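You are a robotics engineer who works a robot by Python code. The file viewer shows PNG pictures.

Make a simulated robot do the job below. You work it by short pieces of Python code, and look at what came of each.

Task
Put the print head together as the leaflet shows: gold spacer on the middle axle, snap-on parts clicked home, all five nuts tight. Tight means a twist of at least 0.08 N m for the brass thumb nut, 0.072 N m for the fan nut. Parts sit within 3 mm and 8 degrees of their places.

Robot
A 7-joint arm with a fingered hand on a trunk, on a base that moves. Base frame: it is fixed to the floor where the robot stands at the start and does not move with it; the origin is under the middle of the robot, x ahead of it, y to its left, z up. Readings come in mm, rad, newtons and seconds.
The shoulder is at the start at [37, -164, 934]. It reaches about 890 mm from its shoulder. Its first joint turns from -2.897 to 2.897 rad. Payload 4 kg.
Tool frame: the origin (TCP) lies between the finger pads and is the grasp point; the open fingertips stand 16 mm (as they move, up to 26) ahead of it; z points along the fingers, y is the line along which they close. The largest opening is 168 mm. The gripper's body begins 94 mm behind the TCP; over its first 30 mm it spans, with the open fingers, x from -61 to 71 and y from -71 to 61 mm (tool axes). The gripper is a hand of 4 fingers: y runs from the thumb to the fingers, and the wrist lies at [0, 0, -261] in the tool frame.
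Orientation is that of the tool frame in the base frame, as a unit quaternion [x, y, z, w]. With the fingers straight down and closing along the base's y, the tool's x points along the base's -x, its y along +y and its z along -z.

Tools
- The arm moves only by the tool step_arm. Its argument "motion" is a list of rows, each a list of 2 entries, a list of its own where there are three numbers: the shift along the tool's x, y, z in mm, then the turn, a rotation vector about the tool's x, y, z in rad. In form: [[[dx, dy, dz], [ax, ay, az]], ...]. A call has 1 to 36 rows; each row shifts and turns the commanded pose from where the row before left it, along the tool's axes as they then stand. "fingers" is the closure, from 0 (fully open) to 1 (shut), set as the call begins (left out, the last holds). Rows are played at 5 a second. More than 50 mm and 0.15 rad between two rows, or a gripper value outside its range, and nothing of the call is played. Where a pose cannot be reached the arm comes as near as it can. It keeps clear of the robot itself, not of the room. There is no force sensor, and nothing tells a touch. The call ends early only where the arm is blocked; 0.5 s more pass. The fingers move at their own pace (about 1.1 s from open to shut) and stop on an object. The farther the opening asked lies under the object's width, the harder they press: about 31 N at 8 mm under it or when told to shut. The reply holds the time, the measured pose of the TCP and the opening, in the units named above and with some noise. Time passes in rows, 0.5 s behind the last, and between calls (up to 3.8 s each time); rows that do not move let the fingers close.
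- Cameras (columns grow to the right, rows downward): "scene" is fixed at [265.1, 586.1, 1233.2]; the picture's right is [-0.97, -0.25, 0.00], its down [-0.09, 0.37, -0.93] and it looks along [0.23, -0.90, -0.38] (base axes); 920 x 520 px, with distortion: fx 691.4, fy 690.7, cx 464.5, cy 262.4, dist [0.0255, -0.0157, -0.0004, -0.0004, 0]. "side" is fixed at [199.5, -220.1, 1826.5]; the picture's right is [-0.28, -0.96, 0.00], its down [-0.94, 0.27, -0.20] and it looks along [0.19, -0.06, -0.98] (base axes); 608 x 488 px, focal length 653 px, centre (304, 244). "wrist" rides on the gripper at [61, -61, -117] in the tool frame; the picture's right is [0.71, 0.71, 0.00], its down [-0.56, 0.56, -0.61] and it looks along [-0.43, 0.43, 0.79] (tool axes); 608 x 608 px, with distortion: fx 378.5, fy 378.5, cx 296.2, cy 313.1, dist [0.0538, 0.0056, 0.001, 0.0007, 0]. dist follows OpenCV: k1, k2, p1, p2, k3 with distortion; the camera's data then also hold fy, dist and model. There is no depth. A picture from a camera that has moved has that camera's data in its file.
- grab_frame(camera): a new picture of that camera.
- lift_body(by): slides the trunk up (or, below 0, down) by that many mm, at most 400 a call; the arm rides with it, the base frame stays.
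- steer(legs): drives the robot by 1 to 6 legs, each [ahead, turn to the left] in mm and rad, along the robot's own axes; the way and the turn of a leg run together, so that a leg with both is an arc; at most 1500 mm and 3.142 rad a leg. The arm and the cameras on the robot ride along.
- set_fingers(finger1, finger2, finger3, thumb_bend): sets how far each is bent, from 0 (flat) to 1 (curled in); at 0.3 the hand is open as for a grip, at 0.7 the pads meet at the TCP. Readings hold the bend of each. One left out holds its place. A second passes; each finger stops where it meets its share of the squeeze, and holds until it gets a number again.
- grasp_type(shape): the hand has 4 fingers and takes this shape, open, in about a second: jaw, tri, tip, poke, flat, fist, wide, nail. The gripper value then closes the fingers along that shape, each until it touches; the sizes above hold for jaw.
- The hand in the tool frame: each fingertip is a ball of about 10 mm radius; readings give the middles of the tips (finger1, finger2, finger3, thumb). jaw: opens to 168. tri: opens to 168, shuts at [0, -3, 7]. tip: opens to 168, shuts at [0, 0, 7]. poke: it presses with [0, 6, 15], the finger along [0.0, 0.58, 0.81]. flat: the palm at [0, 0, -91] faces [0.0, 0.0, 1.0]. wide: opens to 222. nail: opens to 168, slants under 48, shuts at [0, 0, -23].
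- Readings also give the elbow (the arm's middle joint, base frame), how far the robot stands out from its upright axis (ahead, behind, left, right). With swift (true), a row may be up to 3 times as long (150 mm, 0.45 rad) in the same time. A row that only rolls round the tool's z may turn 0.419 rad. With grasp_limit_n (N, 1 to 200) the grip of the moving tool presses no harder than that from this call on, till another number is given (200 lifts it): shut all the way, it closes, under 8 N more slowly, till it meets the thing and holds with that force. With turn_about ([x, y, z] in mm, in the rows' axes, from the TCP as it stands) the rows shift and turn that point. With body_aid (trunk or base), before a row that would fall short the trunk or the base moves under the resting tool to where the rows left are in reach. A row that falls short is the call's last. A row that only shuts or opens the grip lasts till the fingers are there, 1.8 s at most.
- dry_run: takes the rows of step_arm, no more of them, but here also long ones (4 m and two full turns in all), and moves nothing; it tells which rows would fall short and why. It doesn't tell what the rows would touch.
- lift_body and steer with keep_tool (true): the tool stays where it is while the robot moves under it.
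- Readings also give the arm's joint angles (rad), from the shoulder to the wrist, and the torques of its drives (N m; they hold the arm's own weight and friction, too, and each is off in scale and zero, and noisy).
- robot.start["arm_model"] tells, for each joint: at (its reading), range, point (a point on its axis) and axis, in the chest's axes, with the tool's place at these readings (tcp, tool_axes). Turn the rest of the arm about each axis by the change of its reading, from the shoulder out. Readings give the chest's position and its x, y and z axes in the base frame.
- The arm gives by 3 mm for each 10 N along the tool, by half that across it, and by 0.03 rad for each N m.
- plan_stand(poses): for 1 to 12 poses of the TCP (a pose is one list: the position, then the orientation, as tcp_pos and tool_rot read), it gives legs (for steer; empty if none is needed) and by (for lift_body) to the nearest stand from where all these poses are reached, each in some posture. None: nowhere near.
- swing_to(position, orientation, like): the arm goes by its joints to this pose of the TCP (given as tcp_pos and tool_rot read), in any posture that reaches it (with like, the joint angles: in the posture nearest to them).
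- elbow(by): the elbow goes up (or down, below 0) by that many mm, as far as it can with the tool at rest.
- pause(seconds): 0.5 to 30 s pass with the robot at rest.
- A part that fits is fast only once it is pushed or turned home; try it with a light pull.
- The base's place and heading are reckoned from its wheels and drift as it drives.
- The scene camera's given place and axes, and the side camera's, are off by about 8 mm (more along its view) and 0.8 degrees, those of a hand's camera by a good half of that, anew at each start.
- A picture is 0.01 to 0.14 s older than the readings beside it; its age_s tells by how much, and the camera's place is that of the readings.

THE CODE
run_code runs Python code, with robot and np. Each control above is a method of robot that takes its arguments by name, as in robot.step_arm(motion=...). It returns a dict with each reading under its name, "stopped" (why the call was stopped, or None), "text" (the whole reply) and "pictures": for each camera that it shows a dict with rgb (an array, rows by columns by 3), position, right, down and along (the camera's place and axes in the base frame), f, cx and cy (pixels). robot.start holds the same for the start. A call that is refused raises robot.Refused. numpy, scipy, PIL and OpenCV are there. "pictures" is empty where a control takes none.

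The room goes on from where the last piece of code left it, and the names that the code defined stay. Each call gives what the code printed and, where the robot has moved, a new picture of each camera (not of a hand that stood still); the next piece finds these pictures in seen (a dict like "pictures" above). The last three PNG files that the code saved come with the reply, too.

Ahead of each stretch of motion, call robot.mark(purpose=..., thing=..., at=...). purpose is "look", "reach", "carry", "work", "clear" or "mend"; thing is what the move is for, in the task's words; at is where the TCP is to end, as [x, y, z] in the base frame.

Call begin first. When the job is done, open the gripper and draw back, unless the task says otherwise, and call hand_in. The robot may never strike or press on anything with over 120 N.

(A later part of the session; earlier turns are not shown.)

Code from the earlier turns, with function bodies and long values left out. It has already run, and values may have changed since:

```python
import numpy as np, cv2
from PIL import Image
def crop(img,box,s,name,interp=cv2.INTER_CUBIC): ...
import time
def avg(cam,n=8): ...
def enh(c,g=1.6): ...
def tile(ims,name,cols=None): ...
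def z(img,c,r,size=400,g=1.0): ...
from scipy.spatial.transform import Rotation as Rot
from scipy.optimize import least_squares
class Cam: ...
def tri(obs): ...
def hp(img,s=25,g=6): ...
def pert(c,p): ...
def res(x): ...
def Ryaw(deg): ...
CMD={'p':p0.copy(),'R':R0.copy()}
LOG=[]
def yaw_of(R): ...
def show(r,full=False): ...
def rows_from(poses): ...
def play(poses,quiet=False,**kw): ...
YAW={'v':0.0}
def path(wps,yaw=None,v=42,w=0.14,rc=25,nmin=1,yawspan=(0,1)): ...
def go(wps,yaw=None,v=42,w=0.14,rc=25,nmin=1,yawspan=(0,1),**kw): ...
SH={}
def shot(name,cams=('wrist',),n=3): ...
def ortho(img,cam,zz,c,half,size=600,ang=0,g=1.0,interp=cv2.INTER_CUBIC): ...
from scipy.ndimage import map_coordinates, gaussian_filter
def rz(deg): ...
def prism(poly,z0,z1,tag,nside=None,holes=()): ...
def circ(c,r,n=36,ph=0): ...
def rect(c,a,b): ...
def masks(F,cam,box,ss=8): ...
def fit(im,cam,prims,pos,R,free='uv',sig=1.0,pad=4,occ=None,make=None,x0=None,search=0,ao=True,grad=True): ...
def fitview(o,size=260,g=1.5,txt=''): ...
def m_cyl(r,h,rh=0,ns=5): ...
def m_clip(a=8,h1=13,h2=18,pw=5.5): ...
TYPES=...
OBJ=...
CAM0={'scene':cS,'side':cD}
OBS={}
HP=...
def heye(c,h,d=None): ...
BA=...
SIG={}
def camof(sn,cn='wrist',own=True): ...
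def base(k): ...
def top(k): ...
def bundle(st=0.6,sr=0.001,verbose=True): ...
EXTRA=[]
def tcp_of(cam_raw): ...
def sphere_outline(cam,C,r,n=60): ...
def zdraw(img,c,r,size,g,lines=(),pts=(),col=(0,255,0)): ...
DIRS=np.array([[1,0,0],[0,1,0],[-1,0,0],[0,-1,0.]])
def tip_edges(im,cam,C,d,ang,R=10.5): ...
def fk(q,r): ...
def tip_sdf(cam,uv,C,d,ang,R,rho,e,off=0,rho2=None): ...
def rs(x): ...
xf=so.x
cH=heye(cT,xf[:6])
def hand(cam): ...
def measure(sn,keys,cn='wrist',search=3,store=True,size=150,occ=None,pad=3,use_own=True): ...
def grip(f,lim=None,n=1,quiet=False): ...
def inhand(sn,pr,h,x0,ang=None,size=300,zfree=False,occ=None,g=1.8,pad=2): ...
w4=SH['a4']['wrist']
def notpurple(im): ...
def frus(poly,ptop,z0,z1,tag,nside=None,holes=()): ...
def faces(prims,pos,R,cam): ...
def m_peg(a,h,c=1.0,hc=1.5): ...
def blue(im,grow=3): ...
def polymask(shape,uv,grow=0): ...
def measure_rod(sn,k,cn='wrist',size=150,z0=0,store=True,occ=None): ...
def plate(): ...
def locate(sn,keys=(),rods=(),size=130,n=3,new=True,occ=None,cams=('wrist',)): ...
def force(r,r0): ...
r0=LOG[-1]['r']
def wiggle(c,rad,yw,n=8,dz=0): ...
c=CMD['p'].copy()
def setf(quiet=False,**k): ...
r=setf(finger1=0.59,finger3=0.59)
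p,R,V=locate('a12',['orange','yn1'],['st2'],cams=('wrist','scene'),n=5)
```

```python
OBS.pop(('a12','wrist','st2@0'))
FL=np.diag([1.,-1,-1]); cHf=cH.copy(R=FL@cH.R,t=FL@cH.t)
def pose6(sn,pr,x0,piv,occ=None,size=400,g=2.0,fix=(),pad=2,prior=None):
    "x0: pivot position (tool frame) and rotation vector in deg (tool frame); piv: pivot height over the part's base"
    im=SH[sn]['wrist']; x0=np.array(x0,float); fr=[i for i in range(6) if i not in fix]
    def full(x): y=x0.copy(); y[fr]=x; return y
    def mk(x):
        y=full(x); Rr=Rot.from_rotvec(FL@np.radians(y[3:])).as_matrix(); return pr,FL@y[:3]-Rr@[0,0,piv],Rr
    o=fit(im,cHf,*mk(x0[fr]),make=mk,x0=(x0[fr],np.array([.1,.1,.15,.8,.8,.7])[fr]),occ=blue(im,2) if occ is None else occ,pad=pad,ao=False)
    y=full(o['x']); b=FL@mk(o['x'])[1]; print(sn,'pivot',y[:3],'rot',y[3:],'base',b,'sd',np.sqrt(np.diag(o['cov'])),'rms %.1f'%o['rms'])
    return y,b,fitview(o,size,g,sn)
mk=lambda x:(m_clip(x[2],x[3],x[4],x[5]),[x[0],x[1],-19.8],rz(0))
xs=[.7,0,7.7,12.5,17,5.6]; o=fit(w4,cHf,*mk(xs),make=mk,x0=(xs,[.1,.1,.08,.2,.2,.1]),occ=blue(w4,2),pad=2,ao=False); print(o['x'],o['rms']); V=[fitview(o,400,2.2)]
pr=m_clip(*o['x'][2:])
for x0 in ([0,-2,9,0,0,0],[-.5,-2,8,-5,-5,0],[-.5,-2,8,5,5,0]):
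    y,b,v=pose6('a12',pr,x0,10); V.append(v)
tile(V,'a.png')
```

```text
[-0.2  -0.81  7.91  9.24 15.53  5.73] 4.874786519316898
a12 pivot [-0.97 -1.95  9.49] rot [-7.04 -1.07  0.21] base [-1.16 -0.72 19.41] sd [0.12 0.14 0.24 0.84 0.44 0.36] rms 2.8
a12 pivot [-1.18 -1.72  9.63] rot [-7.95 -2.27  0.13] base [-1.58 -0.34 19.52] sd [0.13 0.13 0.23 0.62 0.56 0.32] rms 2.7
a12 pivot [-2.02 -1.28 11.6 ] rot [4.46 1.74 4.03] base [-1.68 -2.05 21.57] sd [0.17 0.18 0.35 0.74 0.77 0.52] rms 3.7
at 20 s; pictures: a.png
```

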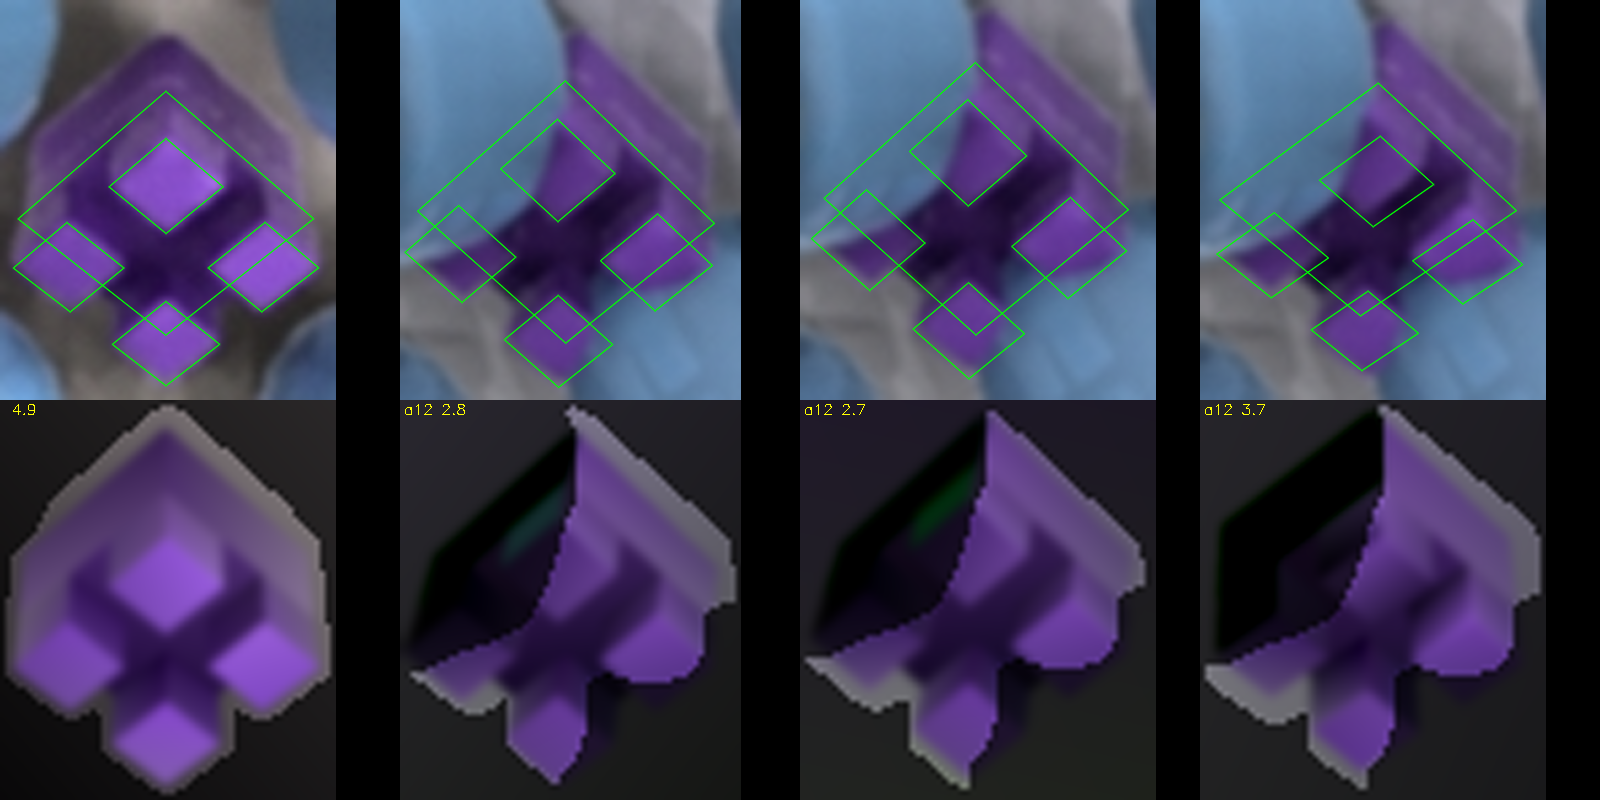

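```python
pa=plate(); C0=BA['xy']['axM']; RP=rz(pa-90)
def P2W(u,v,w=0): return np.r_[C0,BA['zp']]+RP@[u,v,w]
def grid(T,half,step=10,c=(0,0)):
    T=np.ascontiguousarray(T); n=T.shape[0]; s=n/(2*half)
    for k in range(int((c[0]-half)//step+1),int((c[0]+half)//step+1)):
        x=int(round(n/2+(k*step-c[0])*s)); cv2.line(T,(x,0),(x,8),(0,255,0),1); cv2.putText(T,str(k*step),(x-8,20),0,.35,(0,255,0),1)
    for k in range(int((c[1]-half)//step+1),int((c[1]+half)//step+1)):
        y=int(round(n/2-(k*step-c[1])*s)); cv2.line(T,(0,y),(8,y),(0,255,0),1); cv2.putText(T,str(k*step),(10,y+4),0,.35,(0,255,0),1)
    return T
tile([grid(ortho(SH[k]['wrist'],camof(k),BA['zp'],P2W(0,-10),100,800,pa,1.5),100,10,(0,-10)) for k in ('a1','a6')],'a.png')
```

```text
PA -15.69 {'axL': [-44.96, 39.91], 'axR': [45.44, 39.92], 'purpL': [-67.97, -3.13], 'purpR': [67.92, -3.14], 'green': [-62.06, -54.61], 'orange': [62.99, -56.92], 'st1': [-15.81, -38.87], 'st2': [16.72, -70.74]}
at 20 s; pictures: a.png
```

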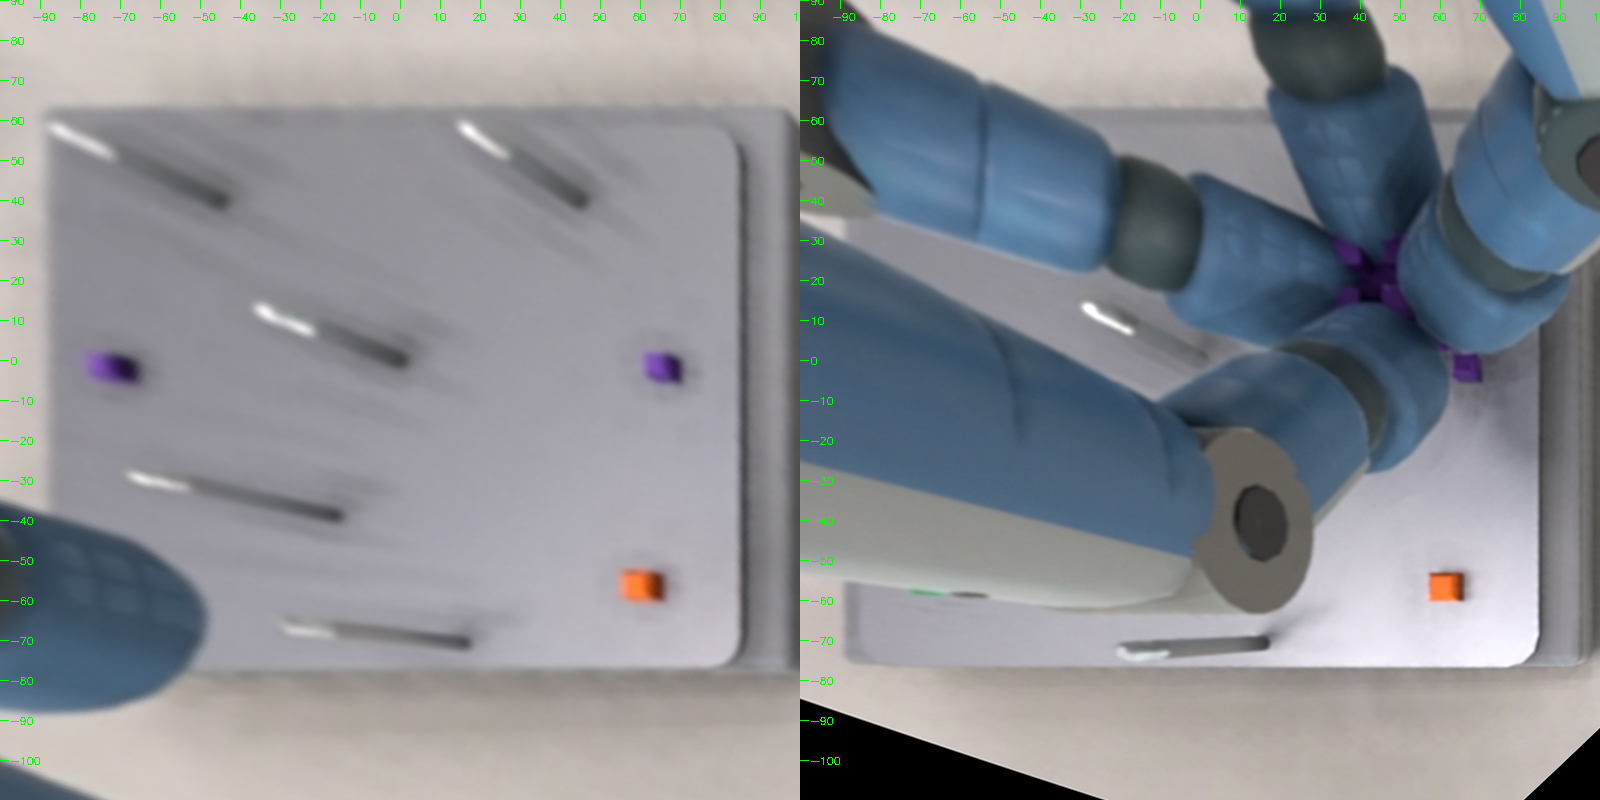

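```python
lib=r'''
def finger_pts(tip):
    tip=np.array(tip,float); r=np.hypot(*tip[:2]); return r,tip[2]
def knuckle(r,zz,L1=61.5,L2=55,b=(44,-96)):
    b=np.array(b,float); d=np.array([r,zz])-b; L=min(np.linalg.norm(d),L1+L2-.01); a=(L1*L1-L2*L2+L*L)/(2*L); h=np.sqrt(max(L1*L1-a*a,0)); d/=np.linalg.norm(d)
    return b+a*d+h*np.array([d[1],-d[0]])
def finger_caps(tips):
    "capsules (A,B,radius) in the tool frame"
    out=[]
    for d,t in zip(DIRS,tips):
        r=np.dot(t,d); k=knuckle(r,t[2]); K=d*k[0]+[0,0,k[1]]; T=d*r+[0,0,t[2]]; B=d*44+[0,0,-96]
        ax=(T-K)/np.linalg.norm(T-K); nb=np.array([0,0,1.])*-(ax@d)+d*ax[2]
        out+=[(B,K,15.),(K,K,15.5),(K,T-ax*18+nb*1,11.),(T-ax*17+nb*2.1,T-ax*1.8+nb*2.1,12.)]
    return out
_G=None
def handmask(sn,grow=2):
    global _G
    if _G is None: _G=cH.ray(np.stack(np.meshgrid(np.arange(0,608,2.)+.5,np.arange(0,608,2.)+.5),-1)).reshape(-1,3)
    m=np.zeros(len(_G),bool)
    for A,B,rad in finger_caps(SH[sn]['log']['r']['fingertips']):
        for t in np.linspace(0,1,max(2,int(np.linalg.norm(B-A)/4))):
            q=A+(B-A)*t-cH.t; L=np.linalg.norm(q)
            if L>rad: m|=(_G@q)>np.sqrt(L*L-rad*rad)
    m=cv2.resize(m.reshape(304,304).astype(np.uint8),(608,608),interpolation=cv2.INTER_NEAREST); m[485:]=1
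    return (cv2.dilate(m,cv2.getStructuringElement(cv2.MORPH_ELLIPSE,(2*grow+1,2*grow+1)))>0)|blue(SH[sn]['wrist'],grow)
PUV={'axL':(-45,40),'axR':(45,40),'axM':(0,0),'purpL':(-68,-3),'purpR':(68,-3),'green':(-62,-55),'orange':(63,-57),'st1':(-16,-39),'st2':(16,-71)}
EDG={'R':(0,85,(-68,50)),'L':(0,-85,(-68,50)),'F':(1,-76.5,(-76,76)),'B':(1,58.5,(-76,76))}
EOBS={}
def P2W(u,v,w=0): return np.r_[BA['pl'][:2],BA['zp']]+rz(BA['pl'][2]-90)@[u,v,w]
def W2P(X): return (np.array(X)-np.r_[BA['pl'][:2],BA['zp']])@rz(BA['pl'][2]-90)
def edge_pts(e,s,o=None):
    ax=EDG[e][0]; o=BA['e'][e] if o is None else o; s=np.asarray(s,float); q=np.zeros((len(s),3)); q[:,ax]=o; q[:,1-ax]=s
    return np.r_[BA['pl'][:2],BA['zp']]+q@rz(BA['pl'][2]-90).T
def measure_edges(sn,occ,edges='RLFB',win=5):
    im=SH[sn]['wrist']; cam=camof(sn); f=cv2.GaussianBlur(im['f32'],(0,0),.6); out={}
    for e in edges:
        s=np.arange(*EDG[e][2],3.); X=edge_pts(e,s); ok=((X-cam.t)@cam.R[:,2]>40); uv=cam.proj(X); t=cam.proj(edge_pts(e,s+1))-uv; n=np.c_[-t[:,1],t[:,0]]/np.linalg.norm(t,axis=1)[:,None]
        inn=cam.proj(edge_pts(e,s,BA['e'][e]*.98))-uv; n*=np.sign((n*inn).sum(1))[:,None]; k=np.arange(-win-3,win+3.01,.25); pts=[]
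        for i in np.where(ok)[0]:
            q=uv[i]+k[:,None]*n[i]
            if q.min()<2 or q.max()>605 or occ[np.round(q[:,1]).astype(int),np.round(q[:,0]).astype(int)].any(): continue
            tt=t[i]/np.linalg.norm(t[i]); col=np.mean([np.stack([map_coordinates(f[...,c],[(q+tt*a)[:,1],(q+tt*a)[:,0]],order=1) for c in range(3)],1) for a in(-2,-1,0,1,2)],0)
            g=np.linalg.norm(col[6:]-col[:-6],axis=1); kk=k[3:-3]; g[np.abs(kk)>win]=0; j=np.argmax(g)
            if g[j]<5 or abs(kk[j])>win-.5: continue
            a,b,c=g[j-2],g[j],g[j+2]; pts.append((s[i],*(uv[i]+n[i]*(kk[j]+.5*.5*(a-c)/(a-2*b+c-1e-9))),*n[i],kk[j]))
        if len(pts)>=4:
            P=np.array(pts); d=P[:,5]; keep=np.abs(d-np.median(d))<1.2
            for _ in range(3):
                if keep.sum()<4: break
                co=np.polyfit(P[keep,0],d[keep],1); keep=np.abs(d-np.polyval(co,P[:,0]))<.45
            if keep.sum()>=4 and keep.mean()>.5: EOBS[(sn,e)]=P[keep,:5]; out[e]=(int(keep.sum()),round(float(d[keep].mean()),2))
    return out
def base(k):
    if k in PUV: return P2W(*BA['uv'][k])
    if k in FIX: return P2W(*FIX[k])
    return np.r_[BA['xy'][k],BA['zt']]
FIX={}
def ptof(k):
    if k[0]=='#': return BA['P'][k]
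    if '@' in k: a,b=k.split('@'); return base(a)+[0,0,float(b)]
    return top(k)
def shot_res(s,c,ks,es,cam,errs=None):
    r=[]
    if ks:
        E=cam.proj(np.array([ptof(k[2]) for k in ks]))-np.array([OBS[k] for k in ks])
        for k,e in zip(ks,E):
            sg=SIG.get(k,0.3); e2=sg@e if isinstance(sg,np.ndarray) else e/sg
            if errs is not None: errs[k]=(e,np.linalg.norm(e2))
            r.append(e2*(1+e2@e2/6)**-.3)
    for e in es:
        P=EOBS[(s,e)]; ax=EDG[e][0]; X=cam.onz(P[:,1:3],BA['zp']); q=W2P(X); d=((cam.proj(edge_pts(e,q[:,1-ax]))-P[:,1:3])*P[:,3:5]).sum(1)
        if errs is not None: errs[(s,c,e)]=(np.array([d.mean(),d.std()]),abs(d.mean())/.25)
        r.append(d/(.22*np.sqrt(len(d)))*(1+d.mean()**2/.3)**-.3)
    return np.concatenate(r) if r else np.zeros(0)
ST,SR=0.7,0.0012
def bundle(verbose=True,shots=None):
    shots=shots or sorted({k[0] for k in OBS if k[1]=='wrist'}); keys=[k for k in OBS if k[1]!='wrist' or k[0] in shots]
    objs=sorted({k[2].split('@')[0] for k in keys if k[2][0]!='#'}-set(PUV)-set(FIX)); free=sorted({k[2] for k in keys if k[2][0]=='#'}); tys=list(HP)
    x0=np.concatenate([BA['he'],BA['scene'],BA['side'],[BA['zt'],BA['zp']],BA['pl'],[BA['e'][e] for e in EDG],[BA['h'].get(t,HP[t][0]) for t in tys]]+[BA['uv'][k] for k in PUV]+[BA['xy'][k] for k in objs]+[BA['P'][k] for k in free]); ng=len(x0)
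    x0=np.concatenate([x0]+[BA['d'].get(s,np.zeros(6)) for s in shots]); raw={s:Cam(SH[s]['wrist']) for s in shots}; grp={}
    for k in keys: grp.setdefault(k[:2],[]).append(k)
    def unpack(x):
        BA['he'],BA['scene'],BA['side']=x[:6],x[6:12],x[12:18]; BA['zt'],BA['zp']=x[18:20]; BA['pl']=x[20:23]; BA['e']=dict(zip(EDG,x[23:27])); i=27
        BA['h']=dict(zip(tys,x[i:i+len(tys)])); i+=len(tys)
        for k in PUV: BA['uv'][k]=x[i:i+2]; i+=2
        for k in objs: BA['xy'][k]=x[i:i+2]; i+=2
        for k in free: BA['P'][k]=x[i:i+3]; i+=3
        for s in shots: BA['d'][s]=x[i:i+6]; i+=6
    errs={}; own=[]
    def res(x,e_=None):
        unpack(x.copy()); r=[]; own.clear()
        for (s,c),ks in grp.items():
            w=c=='wrist'; cam=heye(raw[s],BA['he'],BA['d'][s]) if w else pert(CAM0[c],BA[c])
            q=shot_res(s,c,ks,[e for e in EDG if w and (s,e) in EOBS],cam,e_)
            if w: q=np.r_[q,BA['d'][s]/[SR,SR,SR,ST,ST,ST]]
            r.append(q); own.extend([shots.index(s) if w else -1]*len(q))
        q=np.concatenate([BA['he']/[.005,.005,.005,3,3,3],BA['scene']/[.009,.009,.009,6,6,6],BA['side']/[.009,.009,.009,6,6,8],[(BA['h'][t]-HP[t][0])/HP[t][1] for t in tys],[(BA['e'][e]-EDG[e][1])/.4 for e in EDG]]+[(BA['uv'][k]-PUV[k])/(.5 if k in('green','orange') else .15) for k in PUV]+[f() for f in EXTRA])
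        own.extend([-1]*len(q)); return np.concatenate(r+[q])
    x=x0.copy()
    for it in range(6):
        r=res(x); ow=np.array(own); J=np.zeros((len(r),len(x)))
        for i in range(ng): y=x.copy(); y[i]+=1e-5; J[:,i]=(res(y)-r)/1e-5
        for j in range(6):
            y=x.copy(); y[ng+j::6]+=1e-5; d=(res(y)-r)/1e-5; m=np.where(ow>=0)[0]; J[m,ng+6*ow[m]+j]=d[m]
        Hs=J.T@J+1e-6*np.eye(len(x)); dx=-np.linalg.solve(Hs,J.T@r); x=x+dx
        if np.abs(dx).max()<.02: break
    r=res(x,errs); sd=np.sqrt(np.diag(np.linalg.inv(Hs))); BA['err']=errs
    if verbose:
        u=np.array([1e3]*3+[1]*3)
        print('cost %.1f n %d'%(r@r/2,len(keys)),'he',BA['he']*u,'+-',sd[:6]*u); print('zt %.2f zp %.2f'%(BA['zt'],BA['zp']),'pl',BA['pl'],{k:round(float(v),1) for k,v in {**BA['h'],**BA['e']}.items()})
        print('worst',[(k,np.round(v[0],1).tolist()) for k,v in sorted(errs.items(),key=lambda a:-a[1][1])[:6] if v[1]>2.2])
def pnp(sn):
    ks=[k for k in OBS if k[:2]==(sn,'wrist')]; es=[e for e in EDG if (sn,e) in EOBS]; raw=Cam(SH[sn]['wrist']); errs={}
    f=lambda d:np.r_[shot_res(sn,'wrist',ks,es,heye(raw,BA['he'],d),errs),d/[SR,SR,SR,ST,ST,ST]]
    so=least_squares(f,BA['d'].get(sn,np.zeros(6)),x_scale=[.001]*3+[1]*3); f(so.x); BA['d'][sn]=so.x
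    C=np.linalg.inv(so.jac.T@so.jac); cam=camof(sn); a=hand(cam)[0]+[0,0,-20]-cam.t; G=np.c_[-np.array([[0,-a[2],a[1]],[a[2],0,-a[0]],[-a[1],a[0],0]]),np.eye(3)]
    return errs,np.sqrt(np.diag(G@C@G.T))
GONE=set()
def locate(sn,keys=(),rods=(),size=110,n=3,new=True,occ=None,cams=('wrist',),edges='RLFB',g=1.5):
    if new: shot(sn,cams,n)
    oc=handmask(sn)
    if occ is not None: oc=oc|occ
    im=SH[sn]['wrist']
    for rep in range(2):
        cam=camof(sn); V=[]
        for k in [k for k in OBS if k[:2]==(sn,'wrist') and k[2][0]!='#']: OBS.pop(k)
        for e in EDG: EOBS.pop((sn,e),None)
        for k in keys:
            ty,ang=OBJ[k]; pr,h=TYPES[ty]; X=top(k)
            if (X-cam.t)@cam.R[:,2]<30: continue
            u=cam.proj(X)
            if not(8<u[0]<600 and 8<u[1]<600) or oc[int(u[1]),int(u[0])]: continue
            o=fit(im,cam,pr,X-[0,0,h],rz(ang),occ=oc,pad=3,ao=False)
            if o is None or np.abs(o['x']).max()>9: continue
            OBS[(sn,'wrist',k)]=u+o['x']; SIG[(sn,'wrist',k)]=.3 if (k in PUV) else .4; V.append(fitview(o,size,g,k))
        for k in rods:
            z0=0
            if not isinstance(k,str): k,z0=k
            rr,hh=(2.4,17) if OBJ[k][0]=='axle' else (1.9,27); b=base(k); q=cam.proj(b+np.outer(np.linspace(z0,hh,10),[0,0,1]))
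            if q.min()<6 or q.max()>600: continue
            vis=~oc[q[:,1].astype(int),q[:,0].astype(int)]
            if vis.mean()<.35: continue
            o2=oc|polymask(oc.shape,cam.proj(np.vstack([np.c_[circ(b,rr+4,12),np.full(12,b[2]+zz)] for zz in (hh+6,hh+30)])))
            o=fit(im,cam,[prism(circ((0,0),rr,20),z0,hh+10,'c',1)],b,np.eye(3),occ=o2,pad=3,ao=False)
            if o is None: continue
            d=q[-1]-q[0]; d/=np.linalg.norm(d); key=(sn,'wrist',k+'@%g'%z0); OBS[key]=q[0]+o['x']; SIG[key]=np.array([d/(1. if vis[0] and z0==0 else 30),[-d[1]/.3,d[0]/.3]]); V.append(fitview(o,size,g,k))
        measure_edges(sn,oc,edges,5 if rep==0 else 2.5); errs,sd=pnp(sn)
    p,R=hand(camof(sn)); c=SH[sn]['log']['cmd']
    print(sn,'hand',p,'+-',sd,'off',p-c[0],'yaw %.2f'%yaw_of(R),'rot err',Rot.from_matrix(R@c[1].T).as_rotvec()*1e3,'d',BA['d'][sn][3:]); print('   ',{k[2]:np.round(v[0],1).tolist() for k,v in errs.items()})
    return p,R,V
'''
open('lib4.py','w').write(lib)
BA['pl']=np.r_[BA['xy']['axM'],pa]; BA['uv']={k:np.round((BA['xy'][k]-BA['xy']['axM'])@rz(pa-90)[:2,:2],2) for k in ['axL','axR','axM','purpL','purpR','green','orange','st1','st2']}
exec(lib); BA['e']={e:EDG[e][1] for e in EDG}
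t=time.time()
for sn in ['start','a1','a3','a4']: print(sn,measure_edges(sn,handmask(sn),'RF'))
for sn in ['a6','a7','a8','a9','a10','a11','a12']: locate(sn,['orange','yn1','green']+(['purpR'] if sn=='a6' else []),['st2','axM'],new=False,edges='RF')
bundle(); print(BA['uv'],time.time()-t)
for sn in ['a6','a7','a8','a9','a10','a11','a12']:
    p,R=hand(camof(sn)); print(sn,'peg base in hand',(base('purpR')-p)@R,'off',p-SH[sn]['log']['cmd'][0],BA['d'][sn]*[1e3,1e3,1e3,1,1,1])
Image.fromarray(enh(SH['a12']['wrist']['f32']*(1-.5*handmask('a12')[...,None]),1.6)).save('a.png')
```

```text
start {'R': (33, 0.72), 'F': (41, -1.18)}
a1 {'R': (40, 0.23), 'F': (33, -0.8)}
a3 {'R': (17, -0.62)}
a4 {'R': (10, -0.53)}
a6 hand [ 473.17 -414.34  822.38] +- [0.08 0.1  0.2 ] off [-1.07  1.12 -3.37] yaw -15.73 rot err [ 2.69  1.2  -0.5 ] d [-0.44 -0.06  0.17]
    {'orange': [0.4, 0.2], 'yn1': [-0.1, -0.0], 'purpR': [0.4, 0.1], 'axM@0': [0.0, -0.2], 'R': [-0.5, 0.1], 'F': [0.2, 0.2]}
a7 hand [ 473.21 -415.02  801.6 ] +- [0.07 0.08 0.19] off [-0.34  1.57 -2.65] yaw -16.11 rot err [3.72 1.27 3.39] d [ 0.13  0.62 -0.25]
    {'orange': [0.7, 0.2], 'yn1': [0.0, -0.1], 'st2@0': [0.0, 0.0], 'axM@0': [0.6, 0.6], 'R': [-0.2, 0.1], 'F': [0.2, 0.1]}
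a8 hand [ 473.03 -416.01  797.36] +- [0.06 0.09 0.2 ] off [0.24 1.02 1.93] yaw -16.13 rot err [ 1.03 -1.82  2.89] d [-0.43 -0.12  0.19]
    {'orange': [0.6, 0.1], 'yn1': [0.1, 0.4], 'st2@0': [-0.4, -0.8], 'R': [-0.3, 0.1], 'F': [0.2, 0.2]}
a9 hand [ 473.22 -416.47  796.45] +- [0.06 0.09 0.19] off [0.43 0.57 5.02] yaw -16.15 rot err [ 0.53 -4.52  2.68] d [ 0.63 -1.5  -0.6 ]
    {'orange': [0.8, 0.3], 'yn1': [0.0, -0.0], 'st2@0': [-0.2, -0.3], 'R': [-0.3, 0.1], 'F': [0.2, 0.2]}
a10 hand [ 472.79 -416.46  795.54] +- [0.06 0.09 0.19] off [0.   0.58 5.11] yaw -16.23 rot err [-0.68 -9.62  1.19] d [-0.25 -0.43 -1.05]
    {'orange': [0.7, 0.2], 'yn1': [0.2, 0.1], 'st2@0': [-0.1, -0.4], 'R': [-0.3, 0.1], 'F': [0.2, 0.2]}
a11 hand [ 472.58 -415.37  802.72] +- [0.08 0.09 0.2 ] off [-0.21  1.67 -0.7 ] yaw -16.20 rot err [-2.03  0.92  1.77] d [ 0.39  0.78 -1.12]
    {'orange': [0.6, -0.0], 'yn1': [0.2, 0.1], 'axM@0': [0.6, 0.5], 'R': [-0.2, 0.1], 'F': [0.4, 0.2]}
a12 hand [ 472.49 -415.32  802.4 ] +- [0.07 0.09 0.2 ] off [-0.3   1.72 -1.02] yaw -16.18 rot err [-1.56  1.56  2.06] d [ 0.39  0.85 -1.11]
    {'orange': [0.7, 0.1], 'yn1': [0.1, 0.0], 'axM@0': [0.5, 0.2], 'R': [-0.2, 0.1], 'F': [0.3, 0.1]}
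cost 55.5 n 95 he [-10.4    3.89   0.99   0.64  -1.54   1.08] +- [1.04 1.13 1.2  0.83 0.86 0.3 ]
zt 748.66 zp 773.23 pl [ 493.82 -350.65  -15.77] {'ppeg': 6.7, 'opeg': 7.0, 'ynut': 10.6, 'bnut': 9.9, 'wheel': 10.0, 'clip': 16.9, 'gsp': 8.4, 'gold': 8.6, 'axle': 30.0, 'stud': 42.0, 'R': 84.8, 'L': -85.0, 'F': -76.9, 'B': 58.5}
worst [(('a4', 'wrist', 'yn1'), [-1.2, -0.5]), (('a1', 'wrist', 'st2@0'), [1.1, 0.1]), (('start', 'wrist', 'F'), [0.9, 0.2])]
{'axL': array([-45.01,  39.98]), 'axR': array([45.03, 40.03]), 'axM': array([-0.03, -0.01]), 'purpL': array([-68.  ,  -3.03]), 'purpR': array([67.98, -2.99]), 'green': array([-62.03, -54.74]), 'orange': array([ 63.08, -56.97]), 'st1': array([-15.99, -38.94]), 'st2': array([ 16.02, -71.01])} 18.158405542373657
a6 peg base in hand [ 0.15 -1.35 49.52] off [-1.16  1.28 -3.  ] [ 0.02  0.31  0.01 -0.55 -0.04  0.49]
a7 peg base in hand [ 0.37 -0.76 28.7 ] off [-0.46  1.82 -2.32] [ 0.39  0.08 -0.56 -0.03  0.79  0.03]
a8 peg base in hand [ 0.58  0.3  24.43] off [0.12 1.28 2.24] [-0.14 -0.13  1.58 -0.58  0.02  0.44]
a9 peg base in hand [ 0.93  0.67 23.56] off [0.29 0.83 5.37] [-0.48 -0.03 -0.73  0.47 -1.34 -0.31]
a10 peg base in hand [ 0.64  0.79 22.62] off [-0.13  0.84  5.43] [-0.    0.34  0.69 -0.42 -0.29 -0.78]
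a11 peg base in hand [-0.07 -0.09 29.77] off [-0.32  1.92 -0.42] [ 0.31 -0.03  0.11  0.24  0.94 -0.88]
a12 peg base in hand [-0.26 -0.11 29.54] off [-0.48  1.97 -0.66] [ 0.48  0.15  0.38  0.18  1.02 -0.79]
at 20 s; pictures: a.png
```

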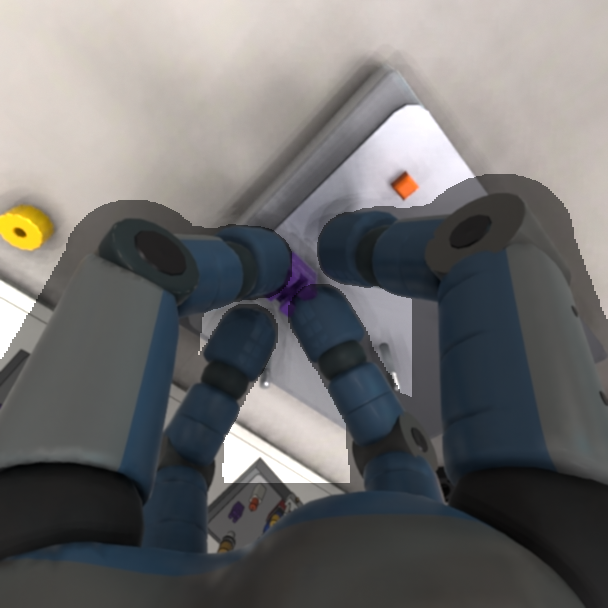

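```python
def finger_r(sn,js=(0,1,2,3)):
    "radial place and height of each fingertip from its outline"
    im=SH[sn]['wrist']; out={}
    for j in js:
        t=SH[sn]['log']['r']['fingertips'][j]; r0_=np.dot(t,DIRS[j])
        def ang(r,zz): k=knuckle(r,zz); return np.arctan2(k[0]-r,zz-k[1])
        E_=tip_edges(im,cH,DIRS[j]*(r0_+2)+[0,0,4],DIRS[j],ang(r0_,7))
        if len(E_)<5: continue
        so=least_squares(lambda x:np.r_[tip_sdf(cH,E_,DIRS[j]*x[0]+[0,0,x[1]],DIRS[j],ang(*x),*xf[6:10])/.2,(x[1]-t[2])/.5],[r0_,t[2]],loss='cauchy'); out[j]=(so.x.round(2).tolist(),len(E_),round(float(np.median(abs(so.fun))*.2),2))
    return out
for sn in ('a3','a4','a5','a7','a12'): print(sn,finger_r(sn),np.degrees([np.arctan2(knuckle(38.3,7)[0]-38.3,7-knuckle(38.3,7)[1])]))
p,R=hand(camof('a4')); print('a4 top in hand',(top('clipA')-p)@R)
for h2 in (15,16,17,18):
    for x0 in ([-1,-2,9.5,-6,-1,0],):
        pose6('a12',m_clip(7.95,h2-6.3,h2,5.75),x0,h2-5.5)
```

```text
a3 {1: ([35.84, 7.25], 8, 0.37), 2: ([37.81, 6.76], 12, 0.04), 3: ([36.84, 6.76], 6, 0.12)} [32.59]
a4 {0: ([25.23, 7.33], 6, 0.05), 1: ([24.69, 7.13], 14, 0.09)} [32.59]
a5 {1: ([14.35, 6.02], 5, 0.06)} [32.59]
a7 {1: ([14.1, 5.96], 5, 0.04), 2: ([13.9, 5.61], 7, 0.03)} [32.59]
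a12 {0: ([25.92, 4.82], 23, 0.07), 1: ([11.33, 5.43], 18, 0.08), 2: ([26.01, 4.21], 30, 0.08)} [32.59]
a4 top in hand [ 1.02 -0.16  2.22]
a12 pivot [-0.85 -1.89  9.07] rot [-9.27 -1.59 -0.23] base [-1.11 -0.36 18.45] sd [0.08 0.1  0.18 0.65 0.43 0.36] rms 2.8
a12 pivot [-1.73 -1.13 10.69] rot [-9.1  -1.96  0.02] base [-2.08  0.53 21.06] sd [0.12 0.13 0.22 0.63 0.42 0.35] rms 2.8
a12 pivot [-1.19 -1.82  9.57] rot [-7.09 -2.64 -0.02] base [-1.72 -0.4  20.97] sd [0.11 0.09 0.22 0.49 0.37 0.37] rms 2.8
a12 pivot [-2.09 -0.95 11.2 ] rot [-7.97 -3.04  0.02] base [-2.75  0.78 23.56] sd [0.12 0.11 0.22 0.45 0.43 0.34] rms 2.8
at 20 s; pictures: none, as the robot has not moved
```

```python
def glide(p1,R1,n=None,v=6,w=0.05):
    p0_,R0_=CMD['p'].copy(),CMD['R'].copy(); rv=Rot.from_matrix(R0_.T@R1).as_rotvec(); p1=np.array(p1,float)
    n=n or max(2,int(np.ceil(max(np.linalg.norm(p1-p0_)/v,np.linalg.norm(rv)/w)*1.3)))
    u=np.arange(1,n+1)/n; u=.5*u+.5*(3*u*u-2*u**3)
    return [(p0_+(p1-p0_)*t,R0_@Rot.from_rotvec(rv*t).as_matrix()) for t in u]
PA=float(BA['pl'][2])
Q=Rot.from_rotvec(np.radians([-8,-2,0])).as_matrix(); b=np.array([-1.2,-.5,19.7])
p,R=hand(camof('a12')); Rt=Ryaw(PA)@Q.T; pt=top('purpR')+[0,0,2.5]-Rt@b
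r=play(glide(CMD['p']+pt-p,Rt),grasp_limit_n=8); YAW['v']=PA; r0=r
p,R,V=locate('a13',['orange','yn1','green'],['st2','axM'],edges='RF',n=4); print('peg top in hand',(top('purpR')-p)@R)
prC=m_clip(7.95,10.2,16.5,5.75)
y,b,v=pose6('a13',prC,[-.85,-2,9,-8,-2,0],10.7,fix=(2,)); print(finger_r('a13',(1,3)))
tile([v,z(SH['a13']['wrist'],(295,282),45,700,2.3)],'a.png')
```

```text
t 21.2 tcp [ 472.9 -413.2  801.1] -cmd [-0.43  0.78 -1.42] rot err mrad [-0.45  0.64  3.54] yaw -15.4 w 22.1 stop None
  q [1.417, -0.972, 0.73, 1.415, 0.265, 0.99, -1.965] tau [0.0, 0.01, -15.35, -5.69, 0.44, -0.07, -0.05]
  tips [[32.5, -0.5, 5.1], [0.3, 10.7, 5.3], [-31.9, 0.5, 5.2], [0.1, -16.7, 7.1]] bend [0.59, 0.7, 0.59, 0.66] chest [-0.3, -0.4, 1012.8]
a13 hand [ 472.81 -412.62  801.12] +- [0.06 0.07 0.22] off [-0.51  1.36 -1.4 ] yaw -15.51 rot err [-0.78  1.3   1.93] d [-0.11 -0.42 -0.11]
    {'orange': [0.1, 0.4], 'yn1': [-0.0, -0.4], 'axM@0': [0.2, -0.4], 'R': [-0.1, 0.1], 'F': [0.0, 0.0]}
peg top in hand [-1.15  0.36 21.36]
a13 pivot [-0.45 -2.57  9.  ] rot [-5.14 -2.21  1.4 ] base [-0.88 -1.61 19.65] sd [0.05 0.09 0.88 0.52 0.4 ] rms 3.9
{1: ([11.22, 6.97], 20, 0.13)}
at 21 s; pictures: scene, wrist, side, a.png
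```

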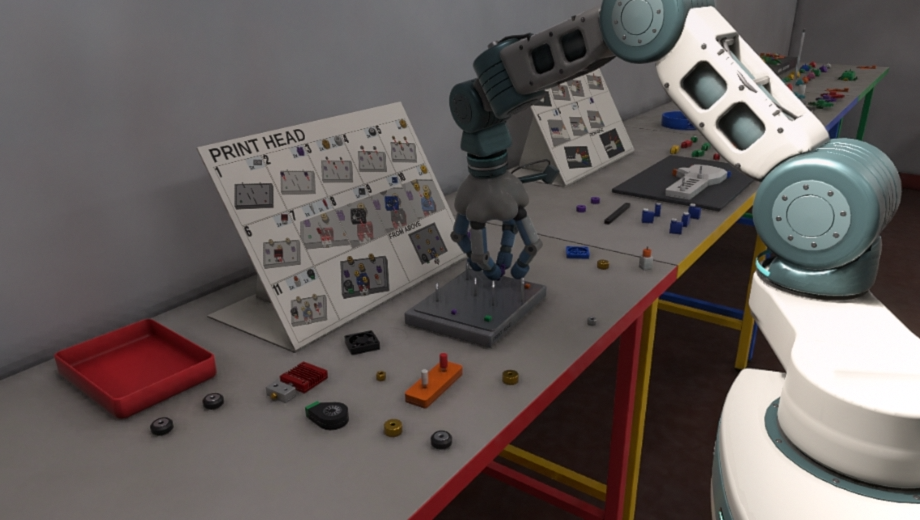

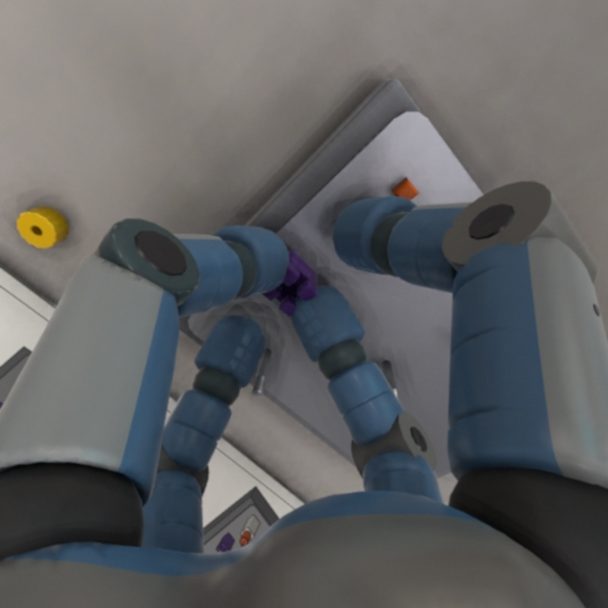

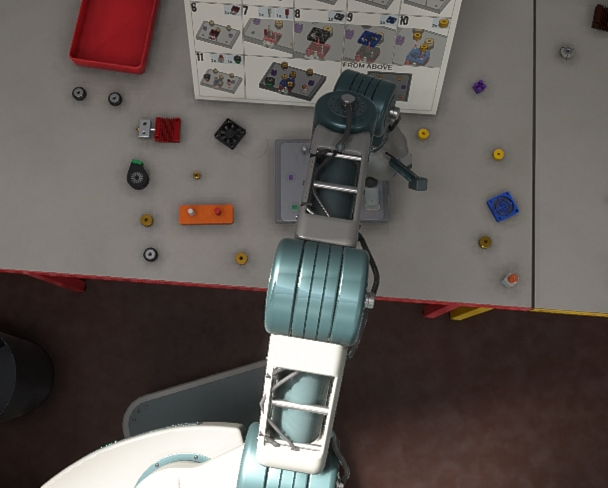

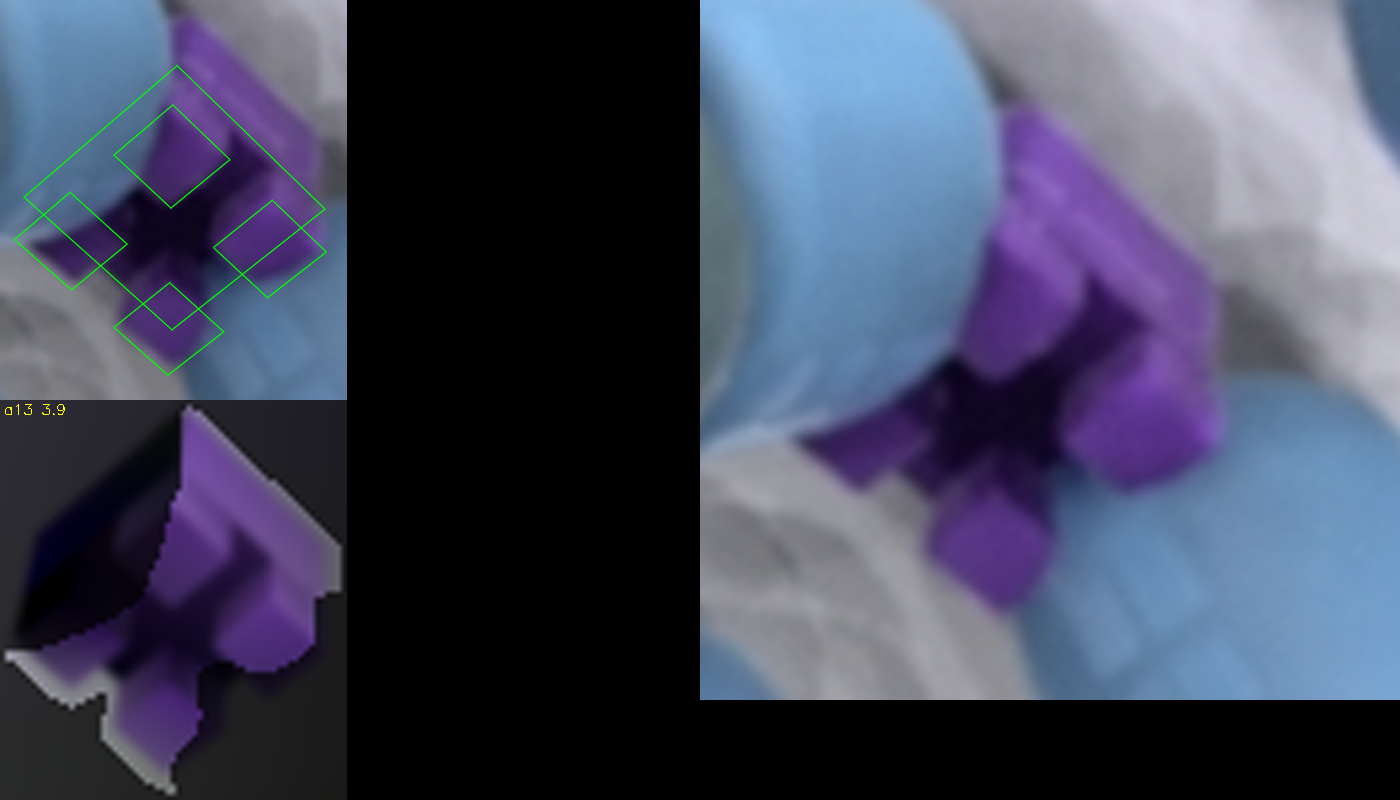

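```python
b=np.array([-.95,-.8,19.7]); d=top('purpR')-(p+R@b); print('to go',d); c=CMD['p'].copy()
robot.mark(purpose='work',thing='first purple clip',at=[473,-413,793])
r=play([(c+d*[1,1,0],CMD['R'])]+[(c+d+[0,0,-k],CMD['R']) for k in (-.5,1,2.5,4)]); print('F',force(r,r0))
p,R,V=locate('a14',['orange','yn1','green'],['st2','axM'],edges='RF',n=4); print('clip base in plate frame',W2P(p+R@b))
y,b2,v=pose6('a14',prC,[-.6,-2.3,9,-8,-2,0],10.7,fix=(2,)); print(W2P(p+R@b2))
tile([z(SH[k]['wrist'],(295,282),45,600,2.3) for k in ('a13','a14')],'a.png')
```

```text
to go [ 0.38  0.84 -1.81]
t 22.6 tcp [ 474.  -412.1  797.5] -cmd [0.29 1.04 0.8 ] rot err mrad [-0.77 -1.47  1.7 ] yaw -15.5 w 22.1 stop None
  q [1.417, -0.97, 0.738, 1.419, 0.26, 0.979, -1.96] tau [0.92, 0.03, -14.26, -5.05, 0.45, -0.32, 0.03]
  tips [[32.5, -0.5, 5.1], [0.3, 10.7, 5.3], [-31.9, 0.5, 5.2], [0.1, -16.7, 7.1]] bend [0.59, 0.7, 0.59, 0.66] chest [-0.4, -0.3, 1012.8]
F [0.4  0.91 2.45]
a14 hand [ 473.23 -411.79  796.25] +- [0.06 0.08 0.23] off [-0.48  1.35 -0.45] yaw -15.50 rot err [-1.21 -0.31  2.2 ] d [-0.29 -0.56  0.43]
    {'yn1': [-0.1, -0.0], 'R': [0.0, 0.1], 'F': [-0.0, 0.0]}
clip base in plate frame [67.99 -2.92  3.61]
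a14 pivot [-0.67 -2.33  9.  ] rot [-8.12 -2.75  0.62] base [-1.19 -0.82 19.58] sd [0.05 0.07 0.7  0.49 0.35] rms 3.6
[67.99 -2.68  3.72]
at 23 s; pictures: scene, wrist, side, a.png
```

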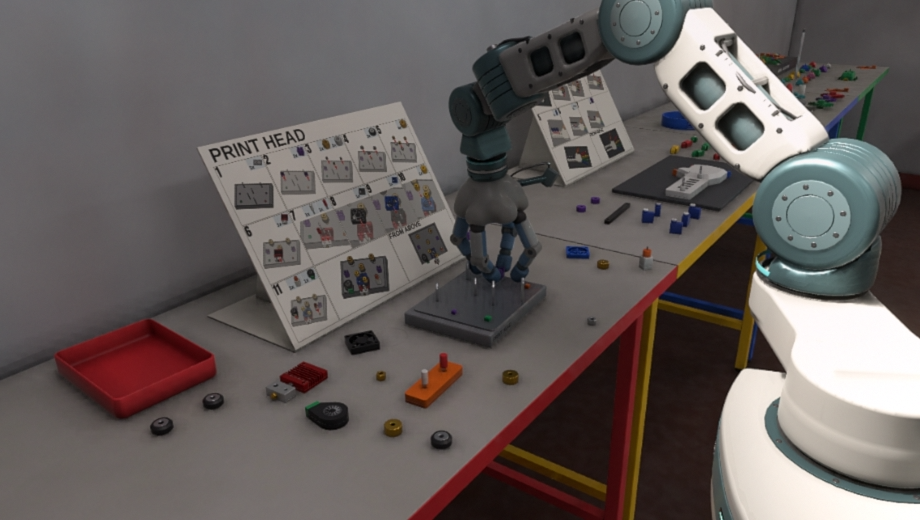

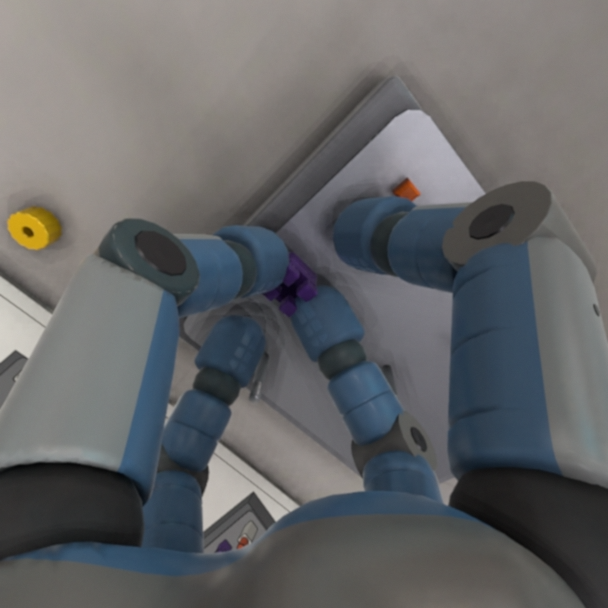

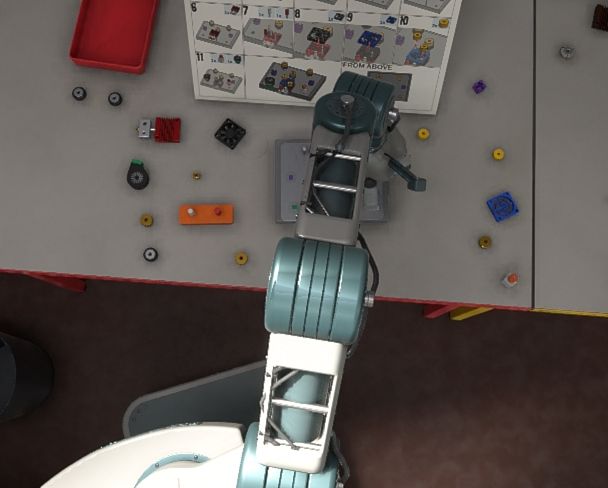

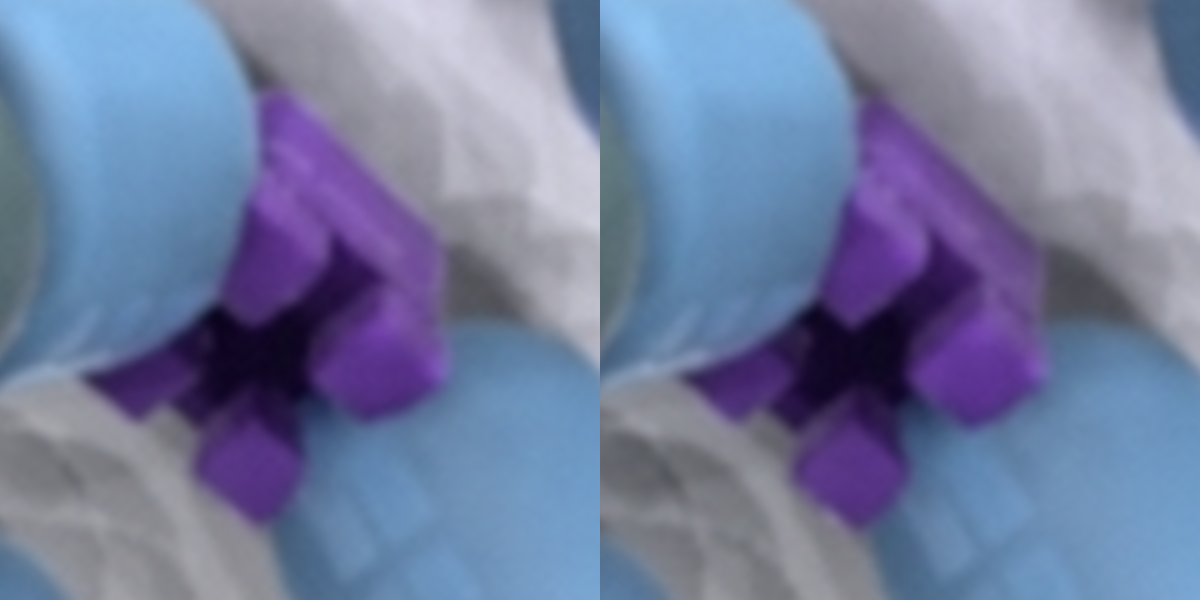

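```python
r=grip(0.81)
off=np.array([-.4,1.5,-1.3])
robot.mark(purpose='work',thing='first purple clip',at=[472,-415,812])
r=play(glide(base('purpR')+[0,0,4+17+17+4]-off,Ryaw(PA),n=5))
p,R,V=locate('a15',['orange','yn1','green'],['st2','axM','axR'],edges='RF',n=4,cams=('wrist','scene'))
def onplate(sn,pr,uvw,ang=0,zfree=True,tilt=False,cn='wrist',size=350,g=2,occ=None,pad=2,fixuv=False,fixang=False):
    "fit a part near plate coordinates uvw"
    im=SH[sn][cn]; cam=camof(sn,cn); x0=np.array([*uvw,ang,0,0],float); fr=([] if fixuv else [0,1])+([2] if zfree else [])+([] if fixang else [3])+([4,5] if tilt else [])
    def full(x): y=x0.copy(); y[fr]=x; return y
    def mk(x): y=full(x); return pr,P2W(*y[:3]),rz(BA['pl'][2]-90)@Rot.from_rotvec(np.radians([y[4],y[5],0])).as_matrix()@rz(y[3])
    if occ is None and cn=='wrist': occ=handmask(sn,1)
    k=1 if cn=='wrist' else 3
    o=fit(im,cam,*mk(x0[fr]),make=mk,x0=(x0[fr],np.array([.1*k,.1*k,.15*k,.7*k,.8,.8])[fr]),occ=occ,pad=pad,ao=False,sig=1 if cn=='wrist' else .6)
    if o is None: print('hidden'); return x0,np.zeros((2*size,size,3),np.uint8)
    y=full(o['x']); print(sn,cn,'uvw',y[:3],'yaw/tilt',y[3:],'sd',np.sqrt(np.diag(o['cov'])),'rms %.1f'%o['rms']); return y,fitview(o,size,g,sn)
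y,v=onplate('a15',prC,(68,-3,4),fixuv=True); y,v2=onplate('a15',prC,(68,-3,4),zfree=False,tilt=True)
tile([v,v2,z(SH['a15']['scene'],camof('a9','scene').proj(top('purpR')+[0,0,5]),18,700,2.2)],'a.png')
```

```text
t 23.7 tcp [ 473.9 -413.   796.9] -cmd [0.19 0.14 0.2 ] rot err mrad [-0.5   0.5   1.56] yaw -15.5 w 23.0 stop None
  q [1.417, -0.97, 0.74, 1.419, 0.26, 0.977, -1.96] tau [0.59, 0.08, -15.23, -5.72, 0.42, -0.15, -0.03]
  tips [[24.5, 0.2, 5.0], [-0.6, 14.2, 5.9], [-23.9, 0.0, 6.5], [1.0, -19.6, 6.8]] bend [0.64, 0.68, 0.64, 0.65] chest [-0.3, -0.4, 1012.8]
t 25.3 tcp [ 472.3 -415.4  816.3] -cmd [-0.57  1.36 -0.23] rot err mrad [-1.71  2.25  2.4 ] yaw -15.6 w 22.3 stop None
  q [1.494, -0.939, 0.74, 1.335, 0.009, 1.066, -1.862] tau [0.67, 0.46, -15.39, -6.18, 0.01, 0.02, 0.04]
  tips [[21.2, 0.7, 5.7], [-0.6, 14.2, 5.9], [-23.0, 0.2, 5.2], [1.0, -19.6, 6.8]] bend [0.64, 0.68, 0.64, 0.65] chest [-0.2, -0.4, 1014.9]
a15 hand [ 471.99 -415.83  815.43] +- [0.06 0.09 0.21] off [-0.88  0.94 -1.1 ] yaw -15.59 rot err [-0.69  2.87  2.99] d [ 0.59 -1.08  0.42]
    {'orange': [0.1, 0.0], 'yn1': [-0.1, -0.0], 'axM@0': [-0.1, -0.2], 'R': [-0.0, 0.1], 'F': [0.0, 0.0]}
a15 wrist uvw [68.   -3.    4.28] yaw/tilt [8.13 0.   0.  ] sd [0.15 0.61] rms 5.4
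a15 wrist uvw [68.03 -3.78  4.  ] yaw/tilt [ 7.17  0.04 -2.87] sd [0.2  0.21 0.75 0.94 0.89] rms 4.4
at 30 s; pictures: scene, wrist, side
```

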